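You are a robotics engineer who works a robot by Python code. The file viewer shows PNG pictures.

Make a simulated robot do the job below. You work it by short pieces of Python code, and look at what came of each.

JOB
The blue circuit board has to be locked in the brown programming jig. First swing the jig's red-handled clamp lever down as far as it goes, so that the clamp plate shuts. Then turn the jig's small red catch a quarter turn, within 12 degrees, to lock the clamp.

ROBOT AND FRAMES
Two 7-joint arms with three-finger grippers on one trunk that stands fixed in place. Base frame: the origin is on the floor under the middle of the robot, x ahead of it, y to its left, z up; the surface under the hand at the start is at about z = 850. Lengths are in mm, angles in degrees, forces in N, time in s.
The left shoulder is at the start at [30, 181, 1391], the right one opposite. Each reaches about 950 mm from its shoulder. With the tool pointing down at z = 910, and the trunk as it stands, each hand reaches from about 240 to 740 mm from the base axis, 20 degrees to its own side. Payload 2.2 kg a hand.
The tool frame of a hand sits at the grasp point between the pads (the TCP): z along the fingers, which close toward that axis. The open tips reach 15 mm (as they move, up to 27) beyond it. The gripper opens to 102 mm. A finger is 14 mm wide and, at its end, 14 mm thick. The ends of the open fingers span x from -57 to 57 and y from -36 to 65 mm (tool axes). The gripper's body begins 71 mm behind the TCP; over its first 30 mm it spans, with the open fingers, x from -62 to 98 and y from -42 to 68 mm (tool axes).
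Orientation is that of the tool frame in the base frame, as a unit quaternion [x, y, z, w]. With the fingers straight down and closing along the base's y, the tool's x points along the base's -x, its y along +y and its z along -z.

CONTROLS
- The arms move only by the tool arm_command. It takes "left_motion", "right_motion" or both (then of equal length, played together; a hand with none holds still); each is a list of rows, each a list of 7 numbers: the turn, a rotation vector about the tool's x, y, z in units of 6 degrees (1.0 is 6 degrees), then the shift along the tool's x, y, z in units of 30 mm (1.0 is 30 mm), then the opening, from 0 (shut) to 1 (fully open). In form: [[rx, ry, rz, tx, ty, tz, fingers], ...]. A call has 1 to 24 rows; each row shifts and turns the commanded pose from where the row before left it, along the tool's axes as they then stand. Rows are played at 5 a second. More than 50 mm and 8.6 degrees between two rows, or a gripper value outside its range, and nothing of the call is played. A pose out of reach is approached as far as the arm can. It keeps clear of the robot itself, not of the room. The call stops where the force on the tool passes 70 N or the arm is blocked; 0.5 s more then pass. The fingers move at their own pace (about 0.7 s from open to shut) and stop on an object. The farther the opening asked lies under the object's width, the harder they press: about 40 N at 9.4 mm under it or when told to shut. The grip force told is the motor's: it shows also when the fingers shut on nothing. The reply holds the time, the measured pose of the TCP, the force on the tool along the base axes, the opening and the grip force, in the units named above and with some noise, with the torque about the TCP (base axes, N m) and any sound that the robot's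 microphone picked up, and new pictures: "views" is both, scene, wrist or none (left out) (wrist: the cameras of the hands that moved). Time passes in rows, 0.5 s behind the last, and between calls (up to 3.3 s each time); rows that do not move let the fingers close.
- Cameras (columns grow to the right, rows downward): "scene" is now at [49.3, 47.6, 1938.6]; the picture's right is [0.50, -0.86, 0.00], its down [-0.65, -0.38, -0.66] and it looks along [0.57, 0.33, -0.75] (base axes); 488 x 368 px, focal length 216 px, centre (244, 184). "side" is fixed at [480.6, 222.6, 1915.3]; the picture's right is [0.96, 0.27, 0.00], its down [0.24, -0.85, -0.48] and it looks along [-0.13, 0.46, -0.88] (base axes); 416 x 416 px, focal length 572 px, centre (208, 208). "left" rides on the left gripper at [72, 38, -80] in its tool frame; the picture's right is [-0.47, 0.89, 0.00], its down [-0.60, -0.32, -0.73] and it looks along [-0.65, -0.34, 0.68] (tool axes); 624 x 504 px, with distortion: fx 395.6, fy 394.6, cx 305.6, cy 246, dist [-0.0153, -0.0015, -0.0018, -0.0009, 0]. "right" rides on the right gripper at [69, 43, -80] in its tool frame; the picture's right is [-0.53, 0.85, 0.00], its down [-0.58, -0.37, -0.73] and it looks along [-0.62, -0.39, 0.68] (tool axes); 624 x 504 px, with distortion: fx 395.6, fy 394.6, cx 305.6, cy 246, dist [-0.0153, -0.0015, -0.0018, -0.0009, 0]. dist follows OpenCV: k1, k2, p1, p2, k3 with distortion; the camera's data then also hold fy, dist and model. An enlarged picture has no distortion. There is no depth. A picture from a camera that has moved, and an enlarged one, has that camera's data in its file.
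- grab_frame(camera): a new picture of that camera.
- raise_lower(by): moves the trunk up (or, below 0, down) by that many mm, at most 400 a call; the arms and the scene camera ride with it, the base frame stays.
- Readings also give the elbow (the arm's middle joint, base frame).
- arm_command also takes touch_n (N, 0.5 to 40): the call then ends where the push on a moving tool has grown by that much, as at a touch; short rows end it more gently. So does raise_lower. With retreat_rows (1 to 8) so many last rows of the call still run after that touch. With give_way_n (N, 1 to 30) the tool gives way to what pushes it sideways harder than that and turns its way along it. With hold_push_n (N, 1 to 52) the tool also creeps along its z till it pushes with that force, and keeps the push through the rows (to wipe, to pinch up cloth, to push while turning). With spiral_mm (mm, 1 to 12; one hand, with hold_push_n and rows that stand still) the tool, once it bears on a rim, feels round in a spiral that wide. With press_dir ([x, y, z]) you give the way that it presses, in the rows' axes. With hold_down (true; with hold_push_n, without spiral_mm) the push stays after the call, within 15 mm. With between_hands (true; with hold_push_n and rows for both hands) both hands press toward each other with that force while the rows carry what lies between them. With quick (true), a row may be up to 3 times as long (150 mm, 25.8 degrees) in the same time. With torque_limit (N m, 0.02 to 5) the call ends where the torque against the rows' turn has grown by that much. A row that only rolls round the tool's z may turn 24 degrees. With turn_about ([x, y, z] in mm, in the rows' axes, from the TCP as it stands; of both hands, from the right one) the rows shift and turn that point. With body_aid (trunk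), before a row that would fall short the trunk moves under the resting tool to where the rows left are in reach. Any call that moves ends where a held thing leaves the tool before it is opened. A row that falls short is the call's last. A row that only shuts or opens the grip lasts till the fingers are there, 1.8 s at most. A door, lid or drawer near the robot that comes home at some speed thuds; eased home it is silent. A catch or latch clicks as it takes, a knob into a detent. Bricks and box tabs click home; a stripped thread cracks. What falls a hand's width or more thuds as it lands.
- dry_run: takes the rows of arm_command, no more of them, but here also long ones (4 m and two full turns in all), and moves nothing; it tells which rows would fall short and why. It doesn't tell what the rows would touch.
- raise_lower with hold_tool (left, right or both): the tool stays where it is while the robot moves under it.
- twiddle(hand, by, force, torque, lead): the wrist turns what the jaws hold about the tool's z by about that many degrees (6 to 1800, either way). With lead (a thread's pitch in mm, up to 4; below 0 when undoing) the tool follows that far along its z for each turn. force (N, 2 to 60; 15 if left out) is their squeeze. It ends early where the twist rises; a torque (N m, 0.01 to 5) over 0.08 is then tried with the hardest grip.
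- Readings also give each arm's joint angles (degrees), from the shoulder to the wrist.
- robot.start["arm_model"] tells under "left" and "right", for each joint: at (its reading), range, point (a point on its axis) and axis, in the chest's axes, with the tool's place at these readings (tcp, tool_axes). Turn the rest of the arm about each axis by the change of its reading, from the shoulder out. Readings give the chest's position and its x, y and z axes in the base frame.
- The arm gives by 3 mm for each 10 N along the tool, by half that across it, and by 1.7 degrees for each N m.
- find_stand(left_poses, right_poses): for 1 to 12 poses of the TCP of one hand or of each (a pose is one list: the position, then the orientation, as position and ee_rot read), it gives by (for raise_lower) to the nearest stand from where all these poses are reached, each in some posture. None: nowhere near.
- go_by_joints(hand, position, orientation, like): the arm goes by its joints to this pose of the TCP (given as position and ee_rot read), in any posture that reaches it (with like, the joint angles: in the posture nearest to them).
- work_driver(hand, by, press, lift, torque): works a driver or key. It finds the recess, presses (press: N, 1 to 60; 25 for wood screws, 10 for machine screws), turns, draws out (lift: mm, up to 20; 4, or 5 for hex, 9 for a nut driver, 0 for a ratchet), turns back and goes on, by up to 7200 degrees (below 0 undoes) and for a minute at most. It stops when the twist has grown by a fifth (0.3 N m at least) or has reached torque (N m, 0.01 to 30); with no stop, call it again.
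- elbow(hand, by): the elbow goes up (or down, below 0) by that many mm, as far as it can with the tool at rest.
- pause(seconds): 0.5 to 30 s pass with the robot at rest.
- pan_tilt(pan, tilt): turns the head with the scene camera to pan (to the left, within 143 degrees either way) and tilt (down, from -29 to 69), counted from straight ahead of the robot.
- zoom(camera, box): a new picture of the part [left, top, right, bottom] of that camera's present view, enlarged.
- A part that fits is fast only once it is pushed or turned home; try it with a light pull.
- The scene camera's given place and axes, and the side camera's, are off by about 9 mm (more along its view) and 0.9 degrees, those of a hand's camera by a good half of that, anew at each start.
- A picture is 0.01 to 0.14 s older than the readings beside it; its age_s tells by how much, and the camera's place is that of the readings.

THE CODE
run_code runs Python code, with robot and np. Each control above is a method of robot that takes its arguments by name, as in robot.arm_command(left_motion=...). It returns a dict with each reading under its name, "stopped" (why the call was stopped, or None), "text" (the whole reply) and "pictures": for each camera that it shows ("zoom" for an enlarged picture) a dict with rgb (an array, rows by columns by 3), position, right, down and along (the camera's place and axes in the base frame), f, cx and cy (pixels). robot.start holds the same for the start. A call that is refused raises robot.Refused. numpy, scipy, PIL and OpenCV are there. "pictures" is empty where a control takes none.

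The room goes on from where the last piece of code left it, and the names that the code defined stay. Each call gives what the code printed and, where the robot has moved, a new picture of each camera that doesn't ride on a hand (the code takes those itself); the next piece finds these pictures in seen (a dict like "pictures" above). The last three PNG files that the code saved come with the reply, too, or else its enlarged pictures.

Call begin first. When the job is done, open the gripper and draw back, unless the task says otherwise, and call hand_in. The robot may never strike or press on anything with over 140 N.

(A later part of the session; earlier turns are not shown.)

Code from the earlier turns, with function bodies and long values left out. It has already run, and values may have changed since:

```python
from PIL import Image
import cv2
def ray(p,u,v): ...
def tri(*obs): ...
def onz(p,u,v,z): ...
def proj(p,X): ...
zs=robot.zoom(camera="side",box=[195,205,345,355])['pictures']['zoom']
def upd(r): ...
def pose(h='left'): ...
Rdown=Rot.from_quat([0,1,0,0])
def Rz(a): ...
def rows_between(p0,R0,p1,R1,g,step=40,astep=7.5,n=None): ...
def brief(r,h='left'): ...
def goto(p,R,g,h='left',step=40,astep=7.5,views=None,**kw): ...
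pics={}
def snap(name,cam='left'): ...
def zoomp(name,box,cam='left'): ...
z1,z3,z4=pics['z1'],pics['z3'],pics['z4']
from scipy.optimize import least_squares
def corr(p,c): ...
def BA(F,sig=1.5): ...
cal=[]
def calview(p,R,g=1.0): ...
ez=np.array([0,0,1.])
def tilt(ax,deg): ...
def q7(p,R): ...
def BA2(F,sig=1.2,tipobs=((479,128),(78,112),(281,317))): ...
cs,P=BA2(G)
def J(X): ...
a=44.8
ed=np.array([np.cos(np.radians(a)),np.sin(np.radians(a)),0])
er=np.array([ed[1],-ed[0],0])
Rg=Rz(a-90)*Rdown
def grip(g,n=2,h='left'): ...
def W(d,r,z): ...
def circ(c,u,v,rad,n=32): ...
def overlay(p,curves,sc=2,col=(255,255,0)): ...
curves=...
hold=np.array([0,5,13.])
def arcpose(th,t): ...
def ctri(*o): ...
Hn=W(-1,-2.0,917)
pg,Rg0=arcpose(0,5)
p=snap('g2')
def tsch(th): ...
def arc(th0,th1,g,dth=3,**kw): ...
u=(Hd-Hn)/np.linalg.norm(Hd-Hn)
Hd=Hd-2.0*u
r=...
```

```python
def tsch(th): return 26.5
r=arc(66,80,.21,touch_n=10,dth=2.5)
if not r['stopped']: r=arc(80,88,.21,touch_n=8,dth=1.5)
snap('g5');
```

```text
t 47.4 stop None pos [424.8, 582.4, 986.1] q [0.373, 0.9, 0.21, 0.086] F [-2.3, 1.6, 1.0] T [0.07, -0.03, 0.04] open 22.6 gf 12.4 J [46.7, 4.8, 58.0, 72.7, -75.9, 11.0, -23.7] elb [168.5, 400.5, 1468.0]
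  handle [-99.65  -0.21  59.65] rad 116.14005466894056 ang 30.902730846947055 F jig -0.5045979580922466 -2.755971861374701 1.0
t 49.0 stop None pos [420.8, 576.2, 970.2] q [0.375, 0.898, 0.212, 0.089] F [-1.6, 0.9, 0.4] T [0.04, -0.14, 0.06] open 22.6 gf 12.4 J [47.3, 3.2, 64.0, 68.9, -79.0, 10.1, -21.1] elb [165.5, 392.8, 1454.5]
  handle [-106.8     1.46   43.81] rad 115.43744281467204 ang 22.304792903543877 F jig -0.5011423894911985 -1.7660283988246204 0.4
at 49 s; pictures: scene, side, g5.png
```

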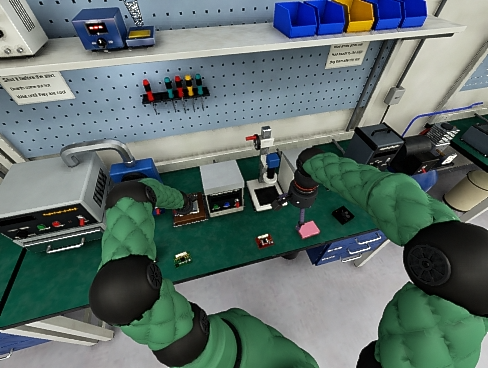

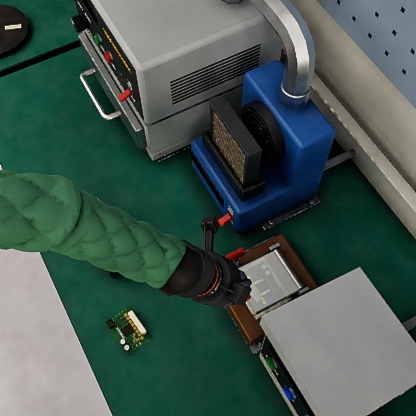

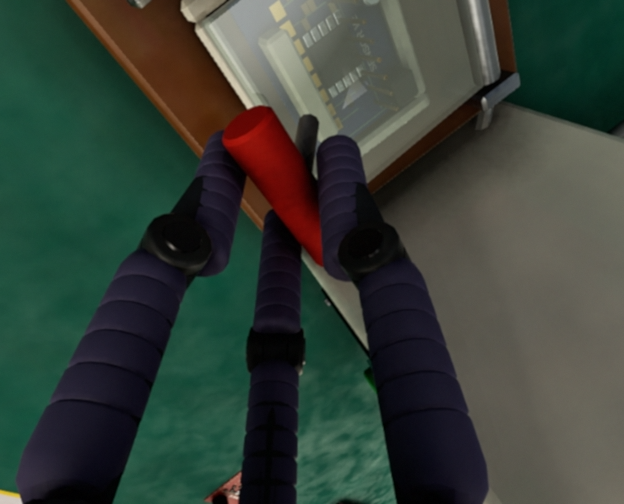

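```python
r=arc(88.5,92,.21,touch_n=8,dth=.8)
if not r['stopped']: r=arc(92,95,.21,touch_n=8,dth=.6)
print(r['text'][:400])
snap('g6');
```

```text
t 50.1 stop None pos [419.4, 575.4, 965.0] q [0.375, 0.898, 0.21, 0.089] F [0.6, 0.6, 0.1] T [0.02, -0.19, 0.09] open 22.6 gf 11.9 J [47.6, 2.9, 65.6, 67.7, -79.7, 9.8, -20.6] elb [163.0, 394.3, 1451.2]
  handle [-108.39    1.05   38.58] rad 115.0508899637729 ang 19.59021584846493 F jig 0.8485229679000693 -0.0029619159437557947 0.1
heard: click
t 52.0 stop stopped in row 5 (left hand): the force on the tool changed by as much as was asked; the commanded pose now lies on the row's line, as far along as the tool got pos [418.4, 575.3, 961.9] q [0.375, 0.898, 0.21, 0.089] F [4.2, 2.1, -2.4] T [-0.11, 0.01, 0.06] open 22.6 gf 11.9 J [47.7, 2.6, 66.4, 67.3, -80.0, 9.6, -20.4] elb [163.2, 393.5, 1448.5]
  handle [-109.17    0.42   35.48] rad 114.79048418231808 ang 18.001722632204554 F jig 4.459928934376937 1.4693651351204033 -2.4
clock: 52.0
left_position: [418.4, 575.3, 961.9]
left_ee_rot: [0.375, 0.898, 0.21, 0.089]
left_wrist_force: [4.2, 2.1, -2.4]
left_torque: [-0.11, 0.01, 0.06]
left_opening: 22.6
left_gripper_force: 11.9
left_joint angles: [47.7, 2.6, 66.4, 67.3, -80.0, 9.6, -20.4]
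left_elbow: [163.2, 393.5, 1448.5]
right_position: [487.1, 88.4, 1233.8]
right_ee_rot: [0.0, 1.0, 0.0, -0.001]
right_wrist_force: [0.1,
at 52 s; pictures: scene, side, g6.png
```

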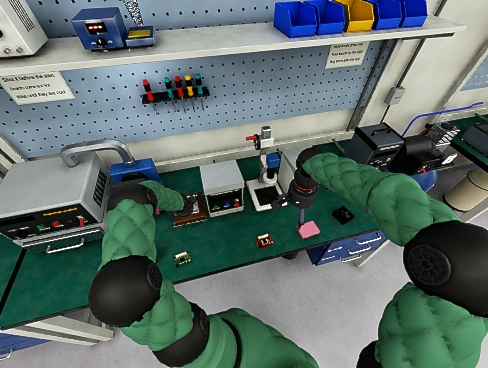

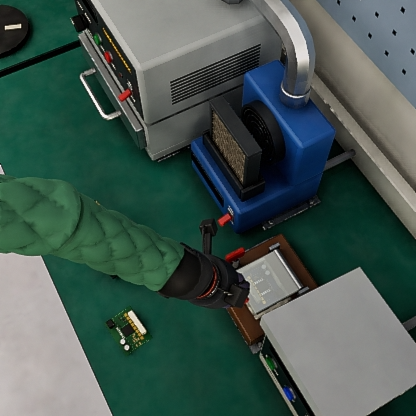

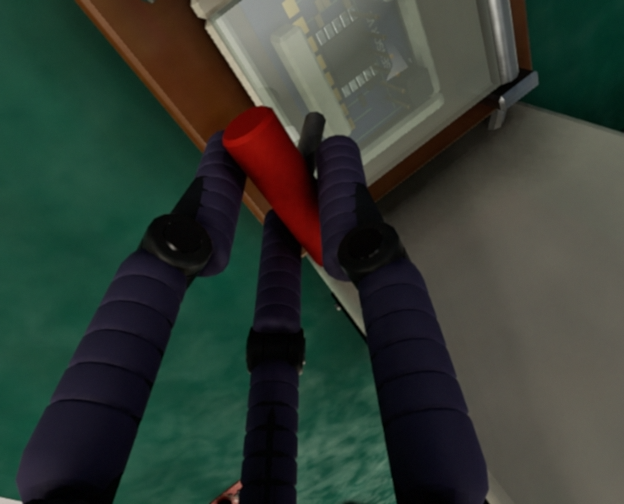

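```python
r=arc(93,95.5,.21,touch_n=12,dth=.5)
r=upd(robot.pause(seconds=0.6));brief(r)
snap('g7');
```

```text
t 53.1 stop None pos [418.4, 575.1, 961.4] q [0.374, 0.898, 0.213, 0.089] F [7.0, 0.7, 2.3] T [-0.03, -0.06, -0.06] open 22.6 gf 11.6 J [47.6, 2.0, 67.9, 66.1, -80.7, 9.9, -19.5] elb [161.7, 392.6, 1446.7]
  handle [-109.26    0.52   35.03] rad 114.7387091021538 ang 17.777773179326097 F jig 5.460239102730163 4.435739954169597 2.3
t 53.8 stop None pos [418.4, 575.1, 961.4] q [0.373, 0.898, 0.215, 0.088] F [7.4, -1.4, 2.7] T [-0.02, -0.07, -0.02] open 22.6 gf 11.5 J [47.6, 2.0, 68.0, 66.0, -80.8, 10.0, -19.5] elb [161.7, 392.6, 1446.7]
at 54 s; pictures: scene, side, g7.png
```

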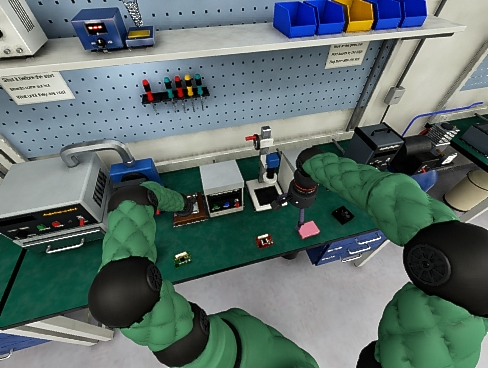

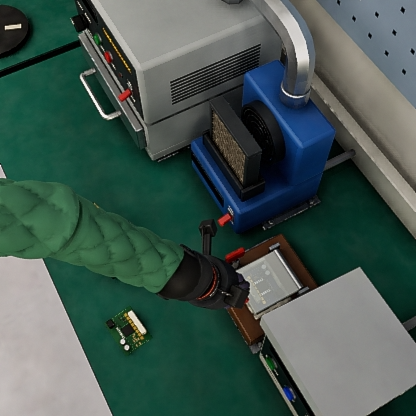

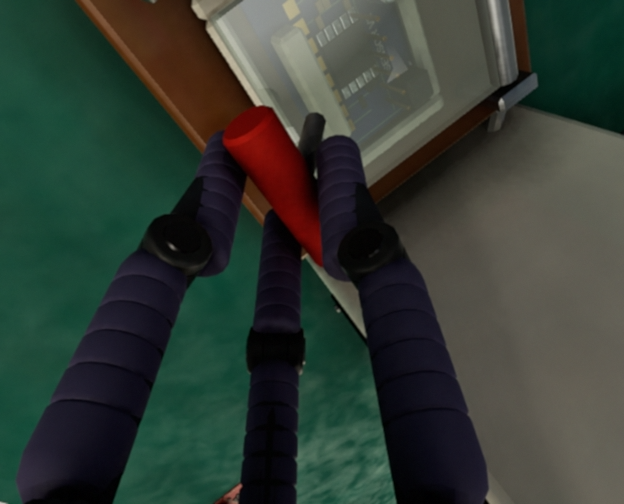

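```python
def rel(d,g,n=4,rot=None,**kw):
    p0,R0=pose();r=upd(robot.arm_command(left_motion=rows_between(p0,R0,p0+np.array(d,float),R0 if rot is None else rot*R0,g,n=n),**kw));brief(r)
    for l in r['text'].split('\n'):
        if 'heard' in l: print(l)
    return r
rel([0,0,-3],.21,touch_n=10)
r=upd(robot.pause(seconds=0.6));brief(r)
if r['left_wrist_force'][2]<9:
    rel([0,0,-2.5],.21,touch_n=8)
    r=upd(robot.pause(seconds=0.6));brief(r)
snap('g8');
```

```text
t 54.9 stop None pos [418.4, 575.1, 961.4] q [0.373, 0.898, 0.216, 0.089] F [5.5, -3.2, 10.2] T [0.06, -0.09, -0.02] open 22.6 gf 12.0 J [47.6, 1.9, 68.6, 65.4, -81.1, 10.0, -19.2] elb [160.8, 388.4, 1446.3]
t 55.5 stop None pos [418.4, 575.1, 961.4] q [0.373, 0.898, 0.216, 0.089] F [4.8, -3.2, 10.8] T [0.05, -0.09, -0.01] open 22.6 gf 12.0 J [47.6, 1.9, 68.7, 65.3, -81.1, 10.0, -19.2] elb [160.8, 388.4, 1446.3]
at 55 s; pictures: scene, side, g8.png
```

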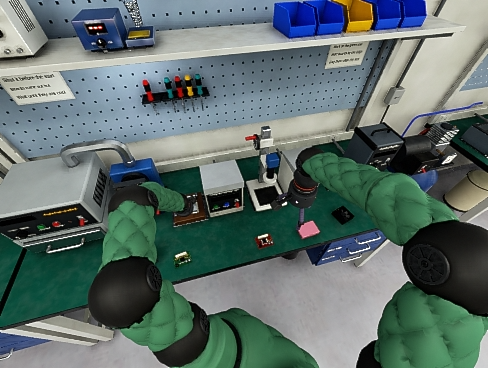

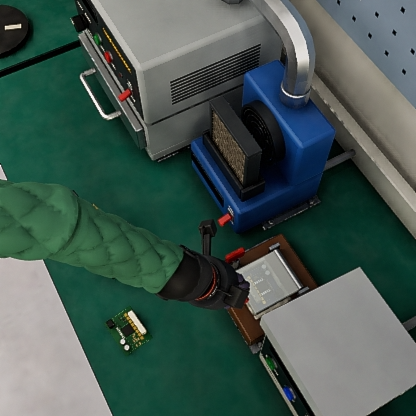

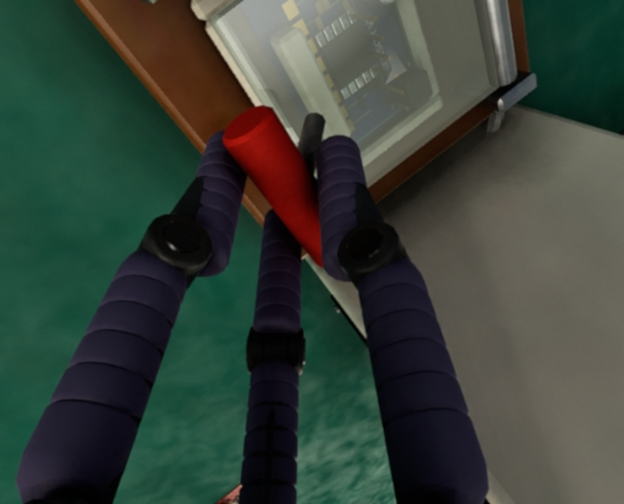

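```python
rel([0,0,2],.21,n=2)
grip(.42,3)
p0,R0=pose()
r=goto(p0-R0.apply([0,0,45]),R0,.42,step=8,touch_n=5)
if not r['stopped']:
    goto(W(-150,-50,1060),tilt(er,10)*Rg,.42,step=20,astep=4)
    p0,R0=pose()
    rows=rows_between(p0,R0,W(-170,-64,1030),Rz(72)*Rdown,.6)
    print(robot.dry_run(left_motion=rows)['text'])
snap('g9');zoomp('sd',[195,205,345,355],'side');
```

```text
t 56.1 stop None pos [418.4, 575.1, 961.4] q [0.373, 0.898, 0.216, 0.089] F [5.5, -2.8, 6.2] T [0.09, -0.17, 0.01] open 22.6 gf 11.5 J [47.6, 1.8, 68.7, 65.4, -81.1, 10.0, -19.2] elb [163.6, 391.7, 1443.9]
t 58.0 stop None pos [418.0, 573.0, 963.6] q [0.373, 0.899, 0.212, 0.088] F [-0.3, 0.7, -0.6] T [0.02, 0.04, -0.01] open 40.7 gf 0.0 J [47.5, 2.0, 67.8, 66.3, -80.5, 10.2, -19.6] elb [161.5, 390.9, 1446.5]
t 60.4 stop None pos [402.6, 560.3, 998.7] q [0.373, 0.899, 0.213, 0.089] F [-0.1, 0.5, 0.5] T [-0.02, 0.01, -0.01] open 40.7 gf 0.1 J [46.8, -5.3, 66.7, 74.4, -79.0, 10.6, -20.6] elb [143.5, 378.3, 1477.7]
t 61.9 stop None pos [361.7, 587.8, 1060.0] q [0.382, 0.92, 0.08, 0.034] F [0.3, -0.4, 0.3] T [-0.01, 0.01, 0.01] open 40.7 gf 0.0 J [49.7, 17.2, 12.5, 101.5, -27.4, 25.6, -73.6] elb [148.1, 422.1, 1550.7]
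every row is in reach
at 62 s; pictures: scene, side, g9.png, sd.png
```

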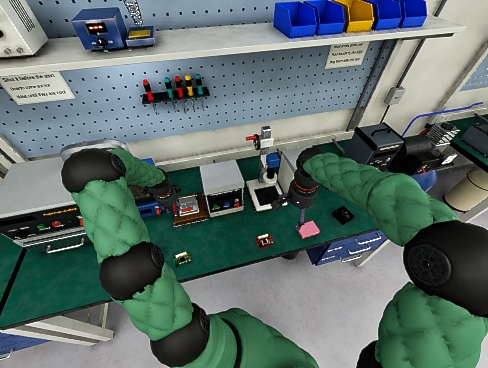

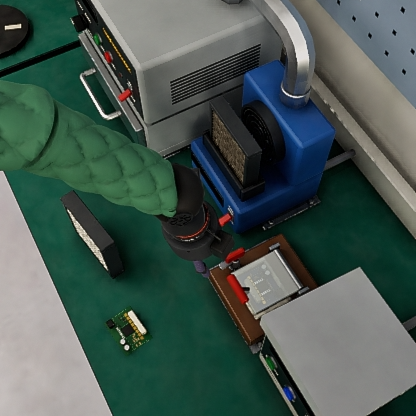

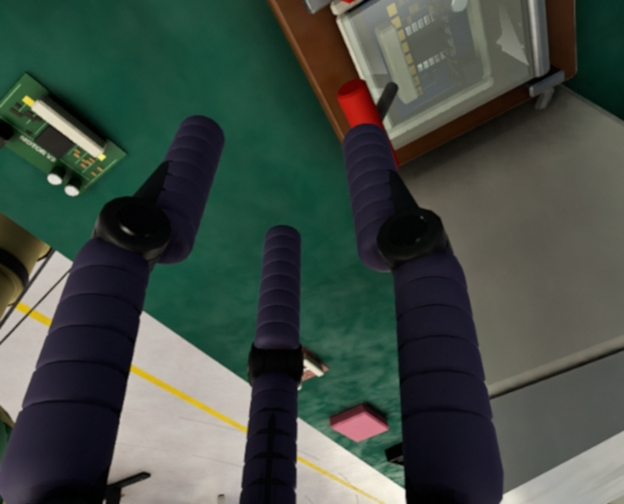

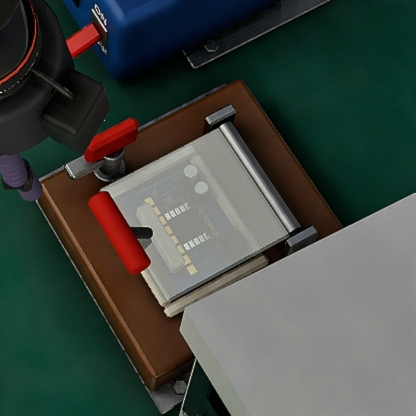

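```python
Rc=Rz(a)*Rdown
c1=calview(W(-175,-70,1040),Rc,.6)
c2=calview(W(-150,-64,1015),Rz(a+50)*Rdown,.6)
zoomp('k2',[160,60,400,260])
c3=calview(W(-110,-64,1015),Rc,.6)
zoomp('k3',[160,20,400,220])
for k in ('k2','k3'): pics[k]['cam']='left'
Image.fromarray(np.hstack([c1['rgb'],c2['rgb'],c3['rgb']])).save('m.png')
```

```text
t 65.1 stop None pos [332.5, 585.7, 1038.0] q [-0.381, 0.924, 0.001, -0.004] F [0.8, -0.2, 0.4] T [0.0, 0.0, 0.0] open 58.7 gf 0.1 J [52.0, 18.1, 17.5, 93.9, -21.4, 36.4, 8.6] elb [150.0, 432.6, 1531.0]
t 67.5 stop None pos [354.1, 599.0, 1015.4] q [0.737, -0.676, 0.001, 0.001] F [-0.6, -1.1, 0.2] T [0.01, 0.01, -0.02] open 58.7 gf 0.2 J [51.8, 22.1, 19.9, 86.8, -20.5, 36.9, 58.2] elb [169.5, 443.1, 1503.7]
t 70.2 stop None pos [380.4, 627.8, 1018.4] q [-0.381, 0.925, 0.001, 0.001] F [0.2, 0.0, -0.5] T [0.01, -0.01, 0.01] open 58.7 gf 0.1 J [51.1, 28.7, 15.1, 80.3, -19.0, 41.3, 6.4] elb [186.2, 453.6, 1483.9]
at 71 s; pictures: scene, side, k2.png, k3.png, m.png
```

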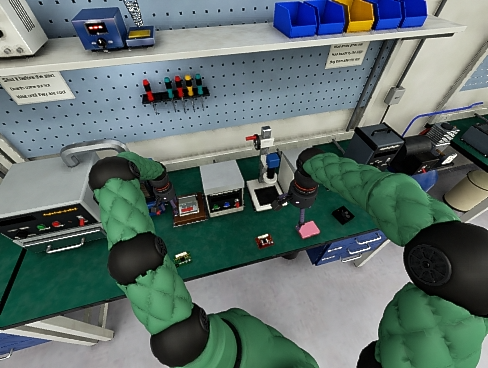

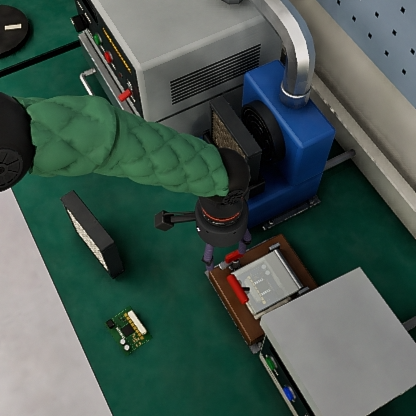

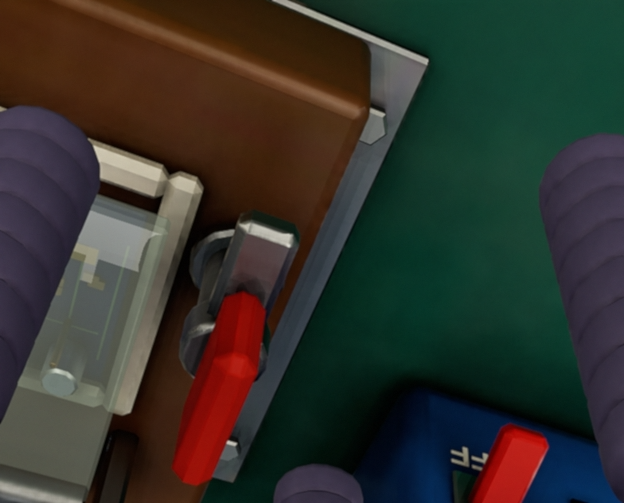

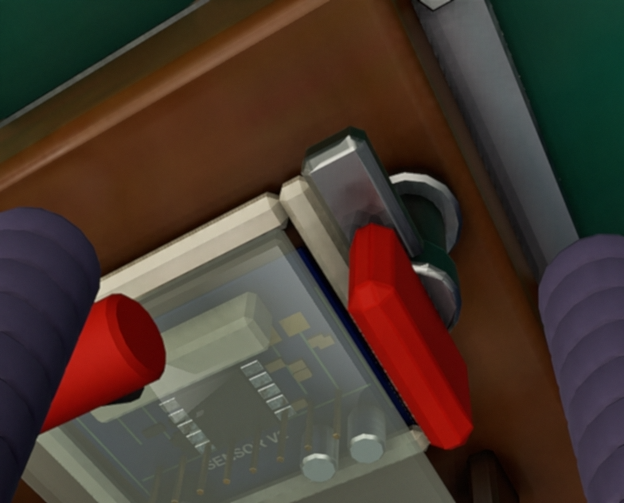

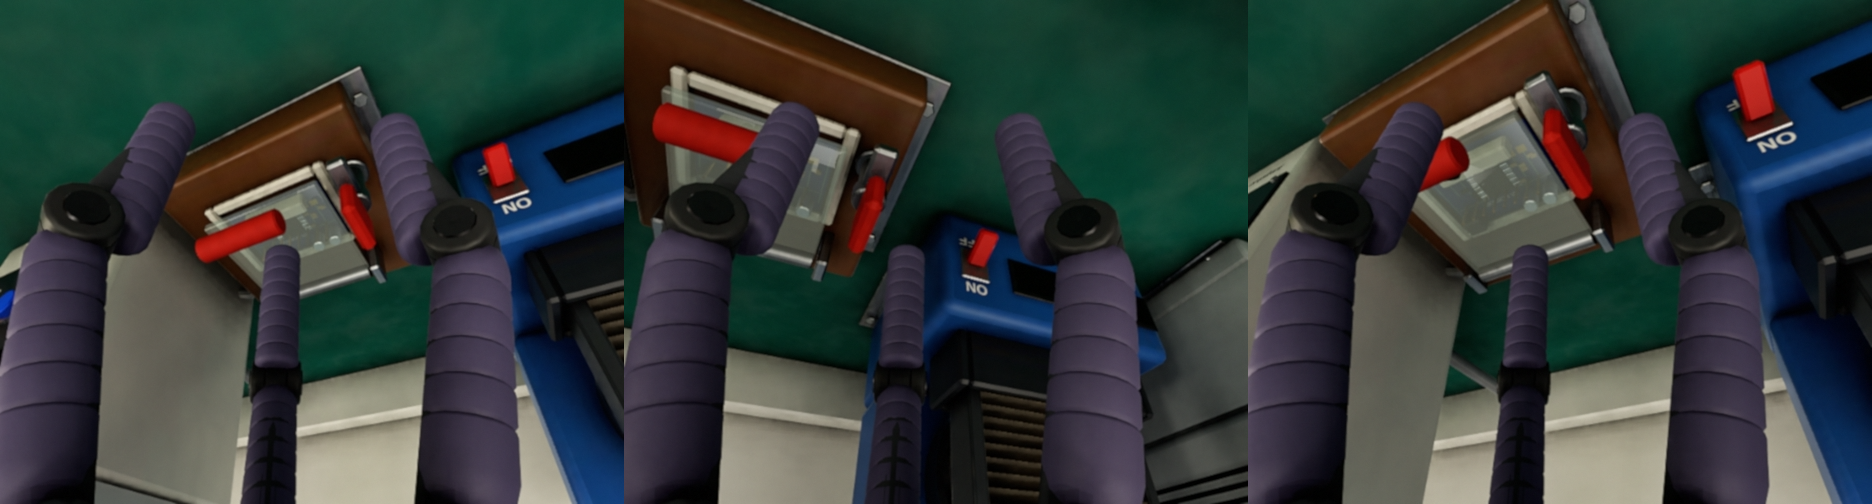

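```python
import itertools
def redblob(p,X):
    im=p['rgb'].astype(float);m=((im[...,0]>1.9*im[...,1]+10)&(im[...,0]>2.2*im[...,2])&(im[...,0]-im[...,1]>62)&(im[...,1]<0.33*im[...,0]+5)|((im[...,0]>170)&(im[...,0]-im[...,1]>90))).astype(np.uint8)
    m=cv2.morphologyEx(m,cv2.MORPH_OPEN,np.ones((3,3),np.uint8))
    n,l=cv2.connectedComponents(m);u,v=proj(corr(p,cs[p['cam']]),X)[0]
    ys,xs=np.nonzero(l);i=np.argmin((xs-u)**2+(ys-v)**2);k=l[ys[i],xs[i]]
    return np.stack([xs[l[ys,xs]==k],ys[l[ys,xs]==k]],1)
def wingpts(x,ch=2.3):
    d,r_,z0,z1,L,T,yaw=x;c=W(d,r_,(z0+z1)/2);u=Rz(yaw).apply(ed);v=Rz(yaw).apply(er);h=np.array([L,T,z1-z0])/2;out=[]
    for s in itertools.product([-1,1],repeat=3):
        for k in range(3):
            e=h-ch;e[k]=h[k];e=e*s;out.append(c+e[0]*u+e[1]*v+e[2]*ez)
    return np.array(out)
D=np.array([[np.cos(t),np.sin(t)] for t in np.linspace(0,2*np.pi,32,endpoint=False)])
def fitwing(views,x0,free=range(7)):
    free=list(free);x0=np.array(x0,float)
    sup=[(redblob(p,W(x0[0],x0[1],x0[3]-5))@D.T).max(0)+.5 for p in views];qs=[corr(p,cs[p['cam']]) for p in views]
    def res(y):
        x=x0.copy();x[free]=y[:len(free)];out=[]
        for j,(q,s) in enumerate(zip(qs,sup)):
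            sc=q['f']/np.linalg.norm(W(x[0],x[1],x[3])-q['position']);o=y[len(free)+2*j:len(free)+2*j+2]
            out+=list((((proj(q,wingpts(x))+o*sc)@D.T).max(0)-s)/sc/.4)+list(o/.7)
        return np.array(out)
    s=least_squares(res,np.concatenate([x0[free],np.zeros(2*len(views))]),loss='soft_l1');x=x0.copy();x[free]=s.x[:len(free)]
    print('wing',x,'off',s.x[len(free):],'rms',np.sqrt(np.mean(s.fun**2))*.4);return x
for p in pics.values(): p.setdefault('cam','left')
vw=[pics['k2'],pics['k3'],pics['z2'],z3,z4,c1,cal[2],cal[3],zs]
xw=fitwing(vw,[-79,-64,930,952,36,9,0])
def hullov(p,pts,sc=1):
    q=corr(p,cs[p['cam']]);im=p['rgb'].copy();h=cv2.convexHull(np.round(proj(q,pts)).astype(np.int32));cv2.polylines(im,[h],True,(0,255,255),1);return im
Image.fromarray(np.hstack([hullov(p,wingpts(xw))[:500] for p in vw[:3]])).save('m.png')
for n,o in [('tongue tip top',[(pics['k2'],268,232),(pics['k3'],333,156),(pics['z2'],323,122)]),('plate FL top',[(pics['k2'],166,222),(pics['k3'],287,236)]),('handle L',[(pics['k3'],136,337),(c1,279,221),(pics['g9'],352,90)])]:
    X,e=ctri(*o);print(n,J(X),e)
```

```text
wing [-78.6  -64.37 926.94 952.21  38.83   8.54   0.33] off [-0.28  0.42 -0.24 -0.76  1.11  1.33 -0.63 -0.53 -1.12  0.04 -1.18 -0.85
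  0.01 -0.38  0.43  1.38  0.11 -0.1 ] rms 0.23535965209963297
tongue tip top [-110.68  -64.53  925.98] [0.9, 0.9, 1.2]
plate FL top [-95.33 -44.66 910.95] [0.4, 0.4]
handle L [-109.86  -26.37  952.58] [0.1, 0.3, 0.3]
at 71 s; pictures: m.png
```

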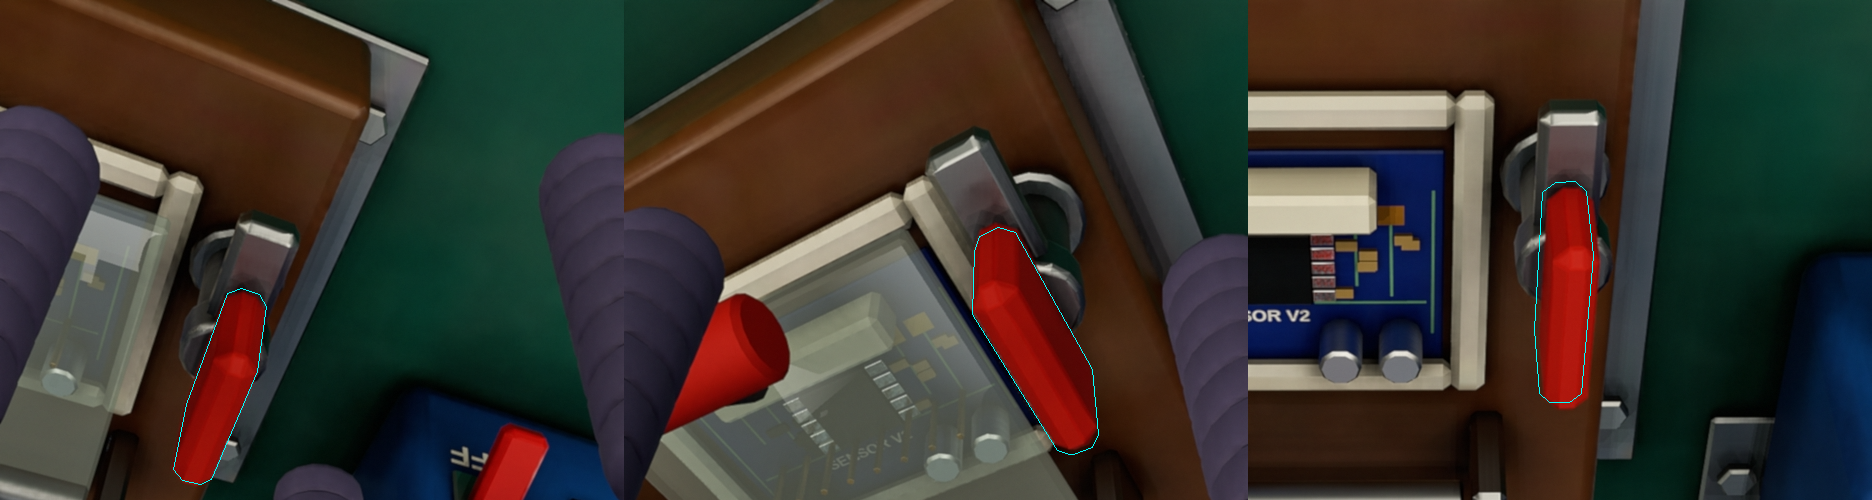

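```python
Cp=W(-78.6,-64.4,959)
off=np.array([0,3.75,0])
pc=Cp-Rc.apply(off)
grip(.33)
goto(pc+[0,0,32],Rc,.33,step=10,astep=3,touch_n=5)
upd(robot.pause(seconds=0.5));print(J(pose()[0]),J(pc))
p0,R0=pose()
rows=rows_between(p0,R0,pc,Rc,.33)+rows_between(pc,Rc,Cp-(Rz(100)*Rc).apply(off),Rz(100)*Rc,.33)
print(robot.dry_run(left_motion=rows)['text'])
p=zoomp('k4',[160,60,420,300]);p['cam']='left'
Image.fromarray(hullov(p,wingpts(xw))).save('k4.png')
```

```text
t 71.7 stop None pos [380.4, 627.6, 1018.1] q [-0.382, 0.924, 0.001, 0.001] F [0.1, -0.8, 0.9] T [0.01, -0.02, 0.03] open 31.3 gf 0.0 J [51.2, 28.7, 15.2, 80.3, -18.9, 41.2, 6.3] elb [185.2, 454.3, 1485.7]
t 74.0 stop None pos [407.3, 647.0, 988.2] q [-0.381, 0.924, 0.0, 0.0] F [-0.1, 0.3, -0.1] T [-0.05, 0.0, 0.0] open 31.3 gf 0.1 J [50.9, 36.5, 13.3, 72.2, -18.2, 43.3, 5.6] elb [206.6, 467.7, 1447.8]
[-77.5  -60.75 988.1 ] [-78.6  -60.65 959.  ]
every row is in reach
at 74 s; pictures: scene, side, k4.png
```

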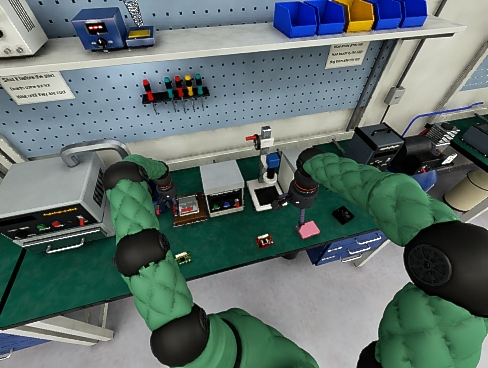

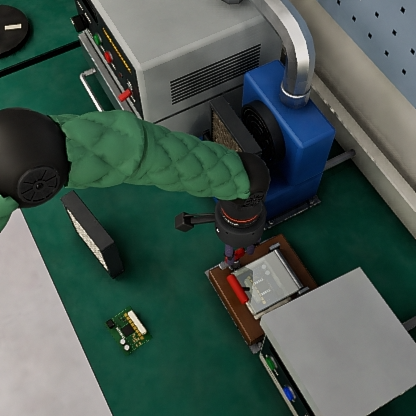

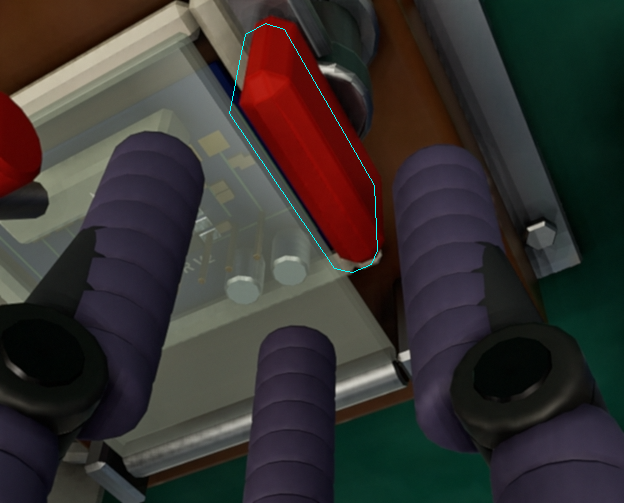

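```python
Cp=W(-78.9,-65.2,959.5);pc=Cp-Rc.apply(off)
r=goto(pc,Rc,.33,step=6,touch_n=4);print(J(pose()[0]),J(pc))
if not r['stopped']:
    grip(.22);grip(.16);grip(.11,3);print(J(pose()[0]))
p=zoomp('k5',[160,60,420,300]);p['cam']='left'
Image.fromarray(hullov(p,wingpts(xw))).save('k5.png')
```

```text
t 76.2 stop None pos [404.4, 646.5, 959.9] q [-0.381, 0.924, 0.0, 0.0] F [-1.0, -0.1, -0.7] T [-0.03, -0.01, -0.02] open 31.3 gf 0.1 J [51.6, 39.1, 14.1, 70.9, -18.8, 41.1, 5.8] elb [211.2, 475.8, 1431.2]
[-80.19 -62.02 959.9 ] [-78.9  -61.45 959.5 ]
t 77.3 stop None pos [406.4, 647.1, 960.3] q [-0.381, 0.924, -0.001, 0.0] F [1.2, -0.6, -0.3] T [-0.03, -0.01, 0.0] open 20.8 gf 0.1 J [51.5, 39.2, 14.1, 70.8, -18.7, 41.3, 5.8] elb [211.2, 475.8, 1431.2]
t 78.7 stop None pos [405.3, 647.2, 960.8] q [-0.378, 0.926, -0.002, -0.001] F [0.2, -0.9, 0.8] T [-0.03, -0.01, 0.06] open 14.7 gf 2.9 J [51.6, 39.2, 14.0, 70.8, -18.4, 41.5, 5.1] elb [210.1, 474.3, 1428.9]
t 79.7 stop None pos [405.4, 647.3, 960.8] q [-0.38, 0.925, -0.003, -0.002] F [0.0, -2.4, 0.7] T [-0.04, 0.03, 0.13] open 14.9 gf 21.4 J [51.6, 39.4, 13.9, 70.5, -18.3, 41.9, 5.3] elb [210.1, 474.3, 1428.9]
[-78.92 -61.88 960.8 ]
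at 80 s; pictures: scene, side, k5.png
```

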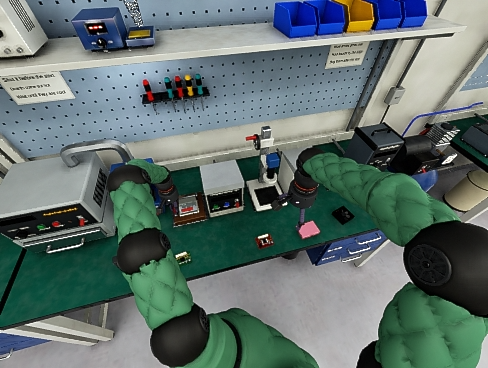

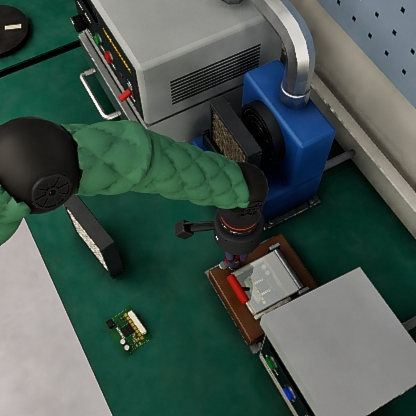

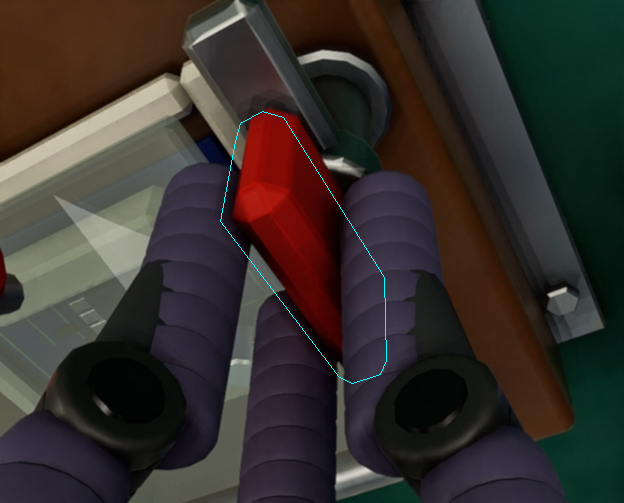

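```python
def yaw(): 
    x=pose()[1].apply([-1,0,0]);return np.degrees(np.arctan2(x[1],x[0]))-a
def turn(deg,g,step=3,lim=.5):
    n=max(1,int(round(abs(deg)/step)))
    r=upd(robot.arm_command(left_motion=[[0,0,-deg/n/6,0,0,0,g]]*n,turn_about=[0,3.75,0],torque_limit=lim));brief(r)
    pt,Rt=pose();print('  yaw',yaw(),'pivot',J(pt+Rt.apply(off)))
    for l in r['text'].split('\n'):
        if 'heard' in l: print(l)
    return r
r=turn(20,.11)
p=zoomp('k6',[160,60,420,300])
```

```text
t 81.6 stop None pos [407.5, 647.6, 959.9] q [-0.535, 0.845, -0.001, -0.002] F [-0.4, -3.2, 2.3] T [-0.04, 0.02, -0.05] open 14.9 gf 21.8 J [51.6, 39.2, 14.7, 69.6, -18.3, 42.0, 25.1] elb [215.2, 471.1, 1426.3]
  yaw 19.878811498489654 pivot [-78.49 -64.14 959.9 ]
at 82 s; pictures: scene, side, k6.png
```

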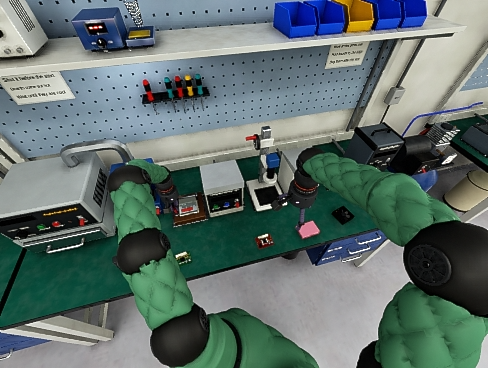

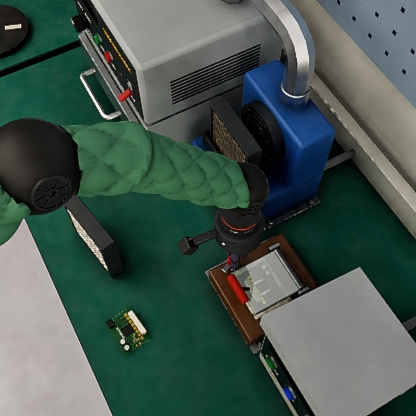

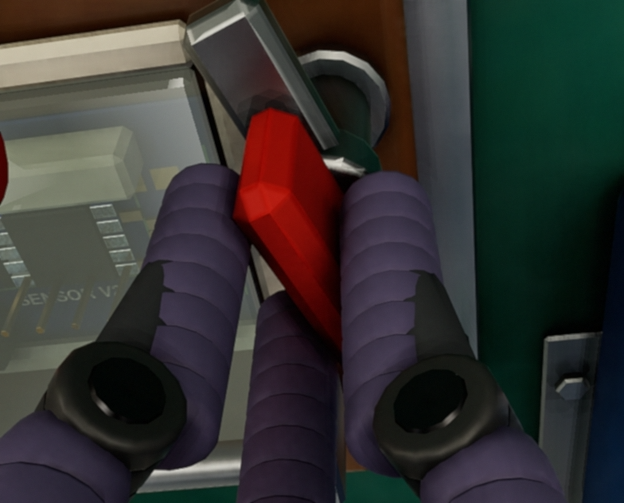

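```python
r=turn(30,.11)
zoomp('k7',[160,60,420,300])
if not r['stopped']: r=turn(28,.11)
if not r['stopped']: r=turn(90-yaw(),.11,step=1.5,lim=.35)
zoomp('k8',[160,60,420,300]);
```

```text
t 83.9 stop None pos [406.9, 650.2, 961.8] q [0.734, -0.679, 0.003, 0.001] F [1.7, -1.0, -0.6] T [0.09, -0.02, -0.05] open 14.9 gf 21.2 J [51.7, 38.7, 16.0, 68.5, -17.9, 42.2, 54.6] elb [211.5, 469.5, 1423.5]
  yaw 49.65771236139071 pivot [-78.67 -65.31 961.79]
t 86.2 stop None pos [407.3, 650.6, 961.1] q [0.877, -0.48, 0.003, 0.0] F [2.8, -1.8, 2.0] T [0.06, 0.01, -0.03] open 14.9 gf 21.5 J [51.8, 38.3, 17.2, 67.3, -17.7, 42.4, 82.2] elb [210.6, 472.0, 1424.6]
  yaw 77.81399003622938 pivot [-78.91 -63.67 961.09]
t 88.2 stop None pos [407.0, 653.0, 960.6] q [0.922, -0.386, 0.002, 0.001] F [3.8, -1.0, 0.5] T [0.05, -0.04, 0.02] open 14.9 gf 21.4 J [51.9, 38.0, 17.7, 66.9, -17.6, 42.4, 94.0] elb [210.6, 472.0, 1424.6]
  yaw 89.76629496938735 pivot [-77.52 -64.81 960.6 ]
heard: click
at 88 s; pictures: scene, side, k7.png, k8.png
```

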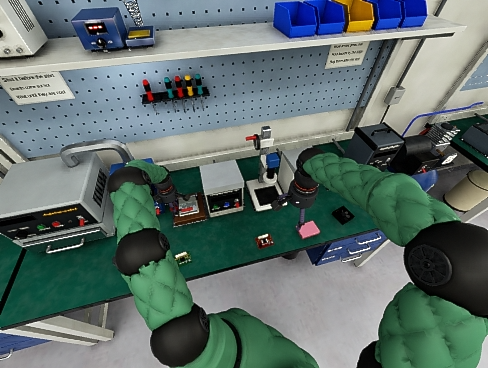

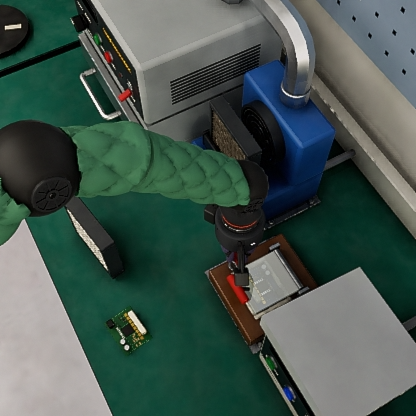

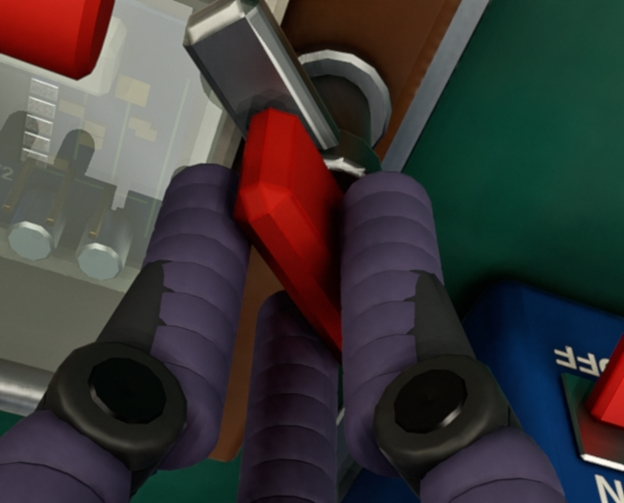

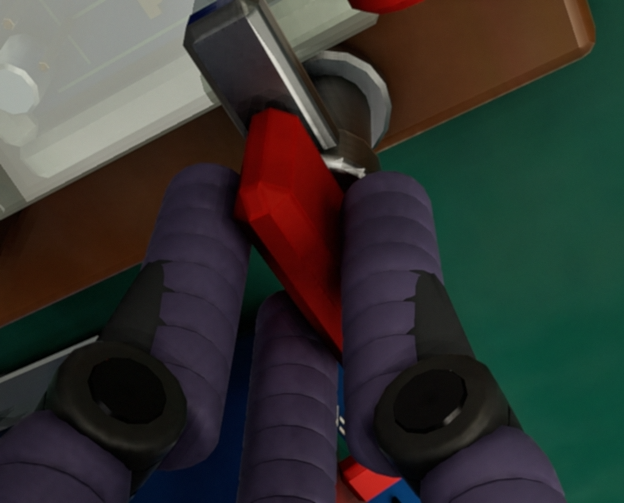

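```python
grip(.2);grip(.32,3)
r=rel([0,0,45],.32,n=7,touch_n=5)
if not r['stopped']:
    goto(W(-120,-64,1040),Rz(a+60)*Rdown,.32,step=15,astep=5)
    e1=calview(W(-150,-50,1030),Rz(a+28)*Rdown,.8)
    e1z=zoomp('e1',[170,40,430,260]);e1z['cam']='left'
    e2=calview(W(-130,-64,1050),tilt(er,-8)*Rz(a)*Rdown,.8)
    e2z=zoomp('e2',[170,30,430,250]);e2z['cam']='left'
```

```text
t 89.1 stop None pos [405.9, 651.8, 959.7] q [0.923, -0.385, 0.002, 0.001] F [0.0, 0.6, 0.0] T [0.01, 0.01, 0.0] open 17.9 gf 0.1 J [52.0, 38.1, 17.7, 66.8, -17.6, 42.5, 94.0] elb [210.9, 471.9, 1421.4]
t 90.3 stop None pos [406.4, 651.4, 959.7] q [0.923, -0.386, -0.001, 0.0] F [1.1, 0.2, 0.1] T [0.0, -0.01, -0.01] open 30.0 gf 0.2 J [51.7, 38.1, 17.8, 66.8, -18.4, 42.5, 94.9] elb [210.5, 472.1, 1422.6]
t 92.7 stop None pos [406.1, 652.8, 1005.4] q [0.923, -0.386, -0.001, 0.0] F [0.2, 0.4, 0.1] T [-0.02, -0.04, -0.01] open 30.0 gf 0.1 J [50.9, 33.2, 17.2, 69.3, -17.8, 45.6, 94.6] elb [201.5, 464.0, 1452.6]
t 94.5 stop None pos [375.6, 617.7, 1041.7] q [0.793, -0.61, 0.001, 0.0] F [-0.5, -0.4, 0.7] T [-0.02, -0.01, 0.02] open 30.6 gf 0.0 J [50.6, 23.0, 19.2, 80.6, -18.4, 42.7, 66.2] elb [172.3, 445.5, 1503.3]
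t 95.9 stop None pos [363.6, 590.2, 1029.1] q [-0.595, 0.803, 0.0, -0.002] F [-0.5, 0.7, -0.9] T [-0.02, -0.02, 0.0] open 79.1 gf 0.1 J [50.0, 20.3, 21.0, 86.6, -20.7, 38.3, 37.8] elb [170.5, 438.1, 1511.1]
t 97.8 stop None pos [367.0, 613.1, 1048.7] q [-0.378, 0.923, -0.026, -0.062] F [0.7, -0.3, -0.3] T [-0.05, 0.01, 0.01] open 79.1 gf 0.2 J [50.3, 26.9, 14.7, 78.3, -16.9, 53.3, 4.6] elb [182.1, 450.9, 1498.8]
at 98 s; pictures: scene, side, e1.png, e2.png
```

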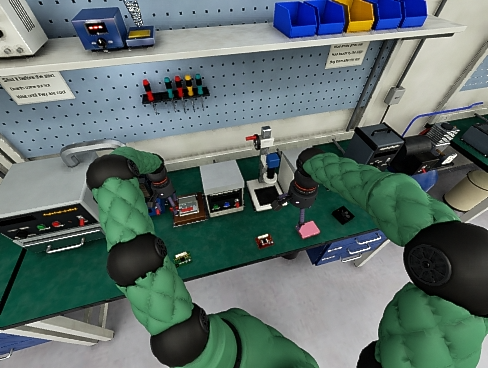

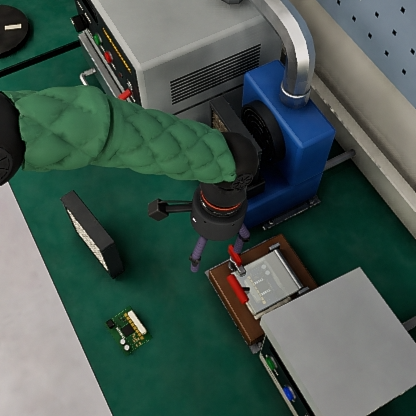

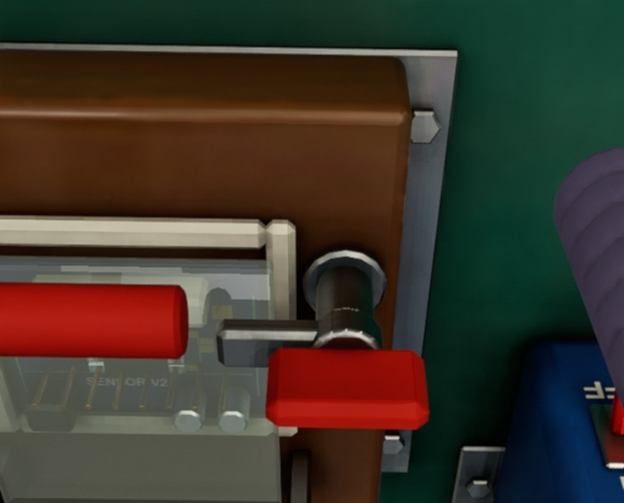

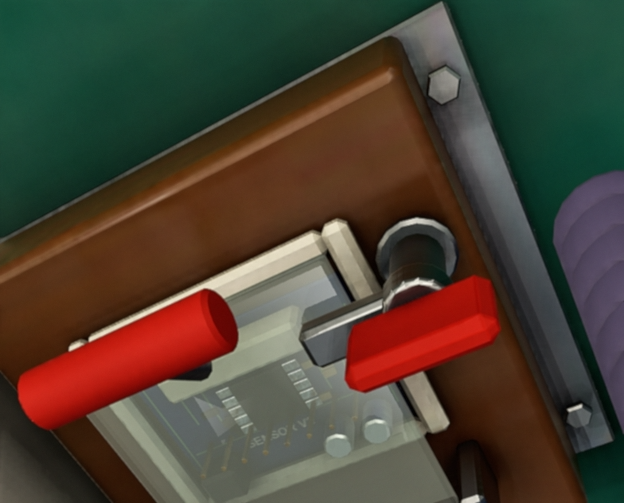

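```python
x0=xw.copy();x0[6]=85
xe=fitwing([e1z,e2z],x0,free=[0,1,6]);print('turned by',xe[6]-xw[6])
X,e=ctri((e1z,185,321),(e2z,219,319));print('handle L',J(X),e)
goto([300,540,1160],Rz(a)*Rdown,1.0,step=25)
r=upd(robot.pause(seconds=2));brief(r);brief(r,'right')
zoomp('fin1',[195,205,345,355],'side');zoomp('fin2',[130,165,260,250],'scene');
```

```text
wing [-78.35 -64.95 926.94 952.21  38.83   8.54  89.29] off [ 0.2   0.03 -0.09 -0.03] rms 0.18524649425048645
turned by 88.96886799281913
handle L [-111.28  -29.34  957.23] [0.6, 0.6]
t 100.1 stop None pos [301.1, 539.7, 1160.3] q [-0.381, 0.925, 0.0, 0.001] F [0.0, -0.3, 0.0] T [-0.01, 0.0, -0.05] open 99.7 gf 0.0 J [48.5, -0.3, 16.0, 105.2, -18.6, 45.1, 7.8] elb [85.6, 362.2, 1607.5]
t 102.1 stop None pos [301.0, 539.6, 1160.6] q [-0.38, 0.925, 0.0, 0.0] F [-0.2, 0.2, -0.3] T [-0.01, -0.05, -0.02] open 99.7 gf 0.0 J [48.5, -0.3, 16.0, 105.1, -18.5, 45.2, 7.7] elb [84.9, 363.0, 1609.2]
t 102.1 stop None pos [486.5, 87.7, 1233.8] q [0.0, 1.0, 0.0, -0.001] F [-1.4, 1.0, -0.1] T [0.02, 0.02, 0.01] open 99.6 gf 0.0 J [-34.2, 43.9, -10.1, 97.9, -18.9, 61.2, 45.3] elb [248.6, -134.2, 1603.2]
at 102 s; pictures: scene, side, fin1.png, fin2.png
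```

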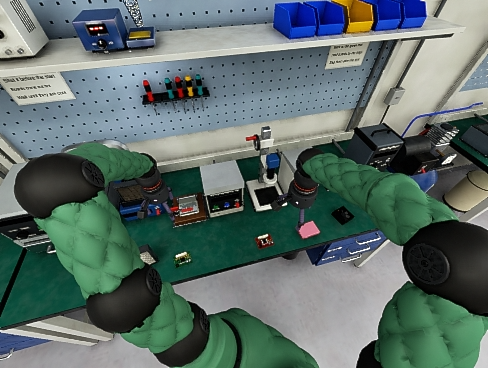

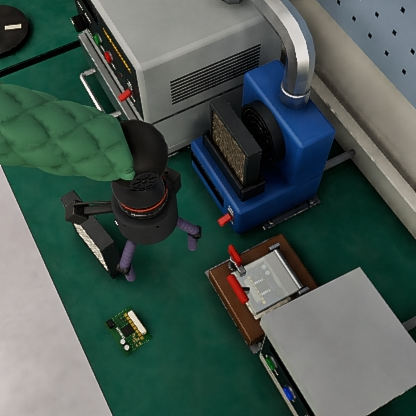

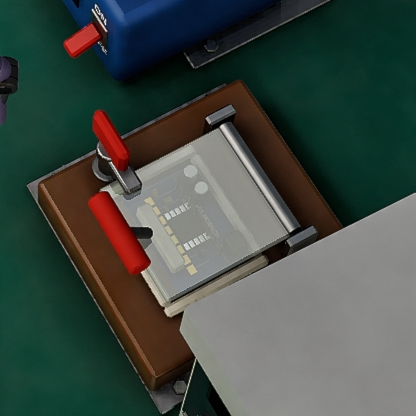

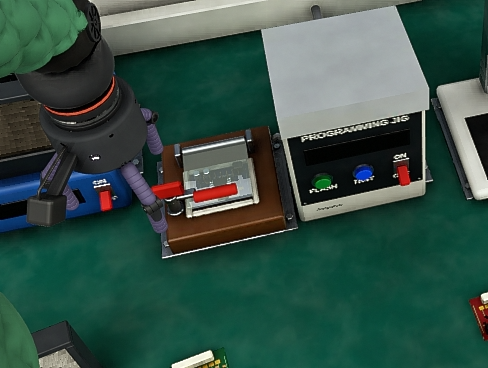

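```python
for k in ('sd','fin1'):
    p=pics[k];p['cam']='side';b=redblob(p,W(-110,-1,953));print(k,b.mean(0),len(b),J(onz(corr(p,cs['side']),*b.mean(0),953)))
f2=pics['fin2'];f2['cam']='scene'
X,e=ctri((e1z,185,321),(e2z,219,319),(pics['fin1'],99,200));print(J(X),e)
```

```text
sd [117.96 232.82] 2068 [-110.21   -1.09  953.  ]
fin1 [117.94 232.8 ] 2082 [-110.21   -1.11  953.  ]
[-109.05  -27.55  952.76] [1.5, 0.6, 1.0]
at 102 s; pictures: none, as the robot has not moved
```

Request:
hand_in()

```text
Handed in.
```

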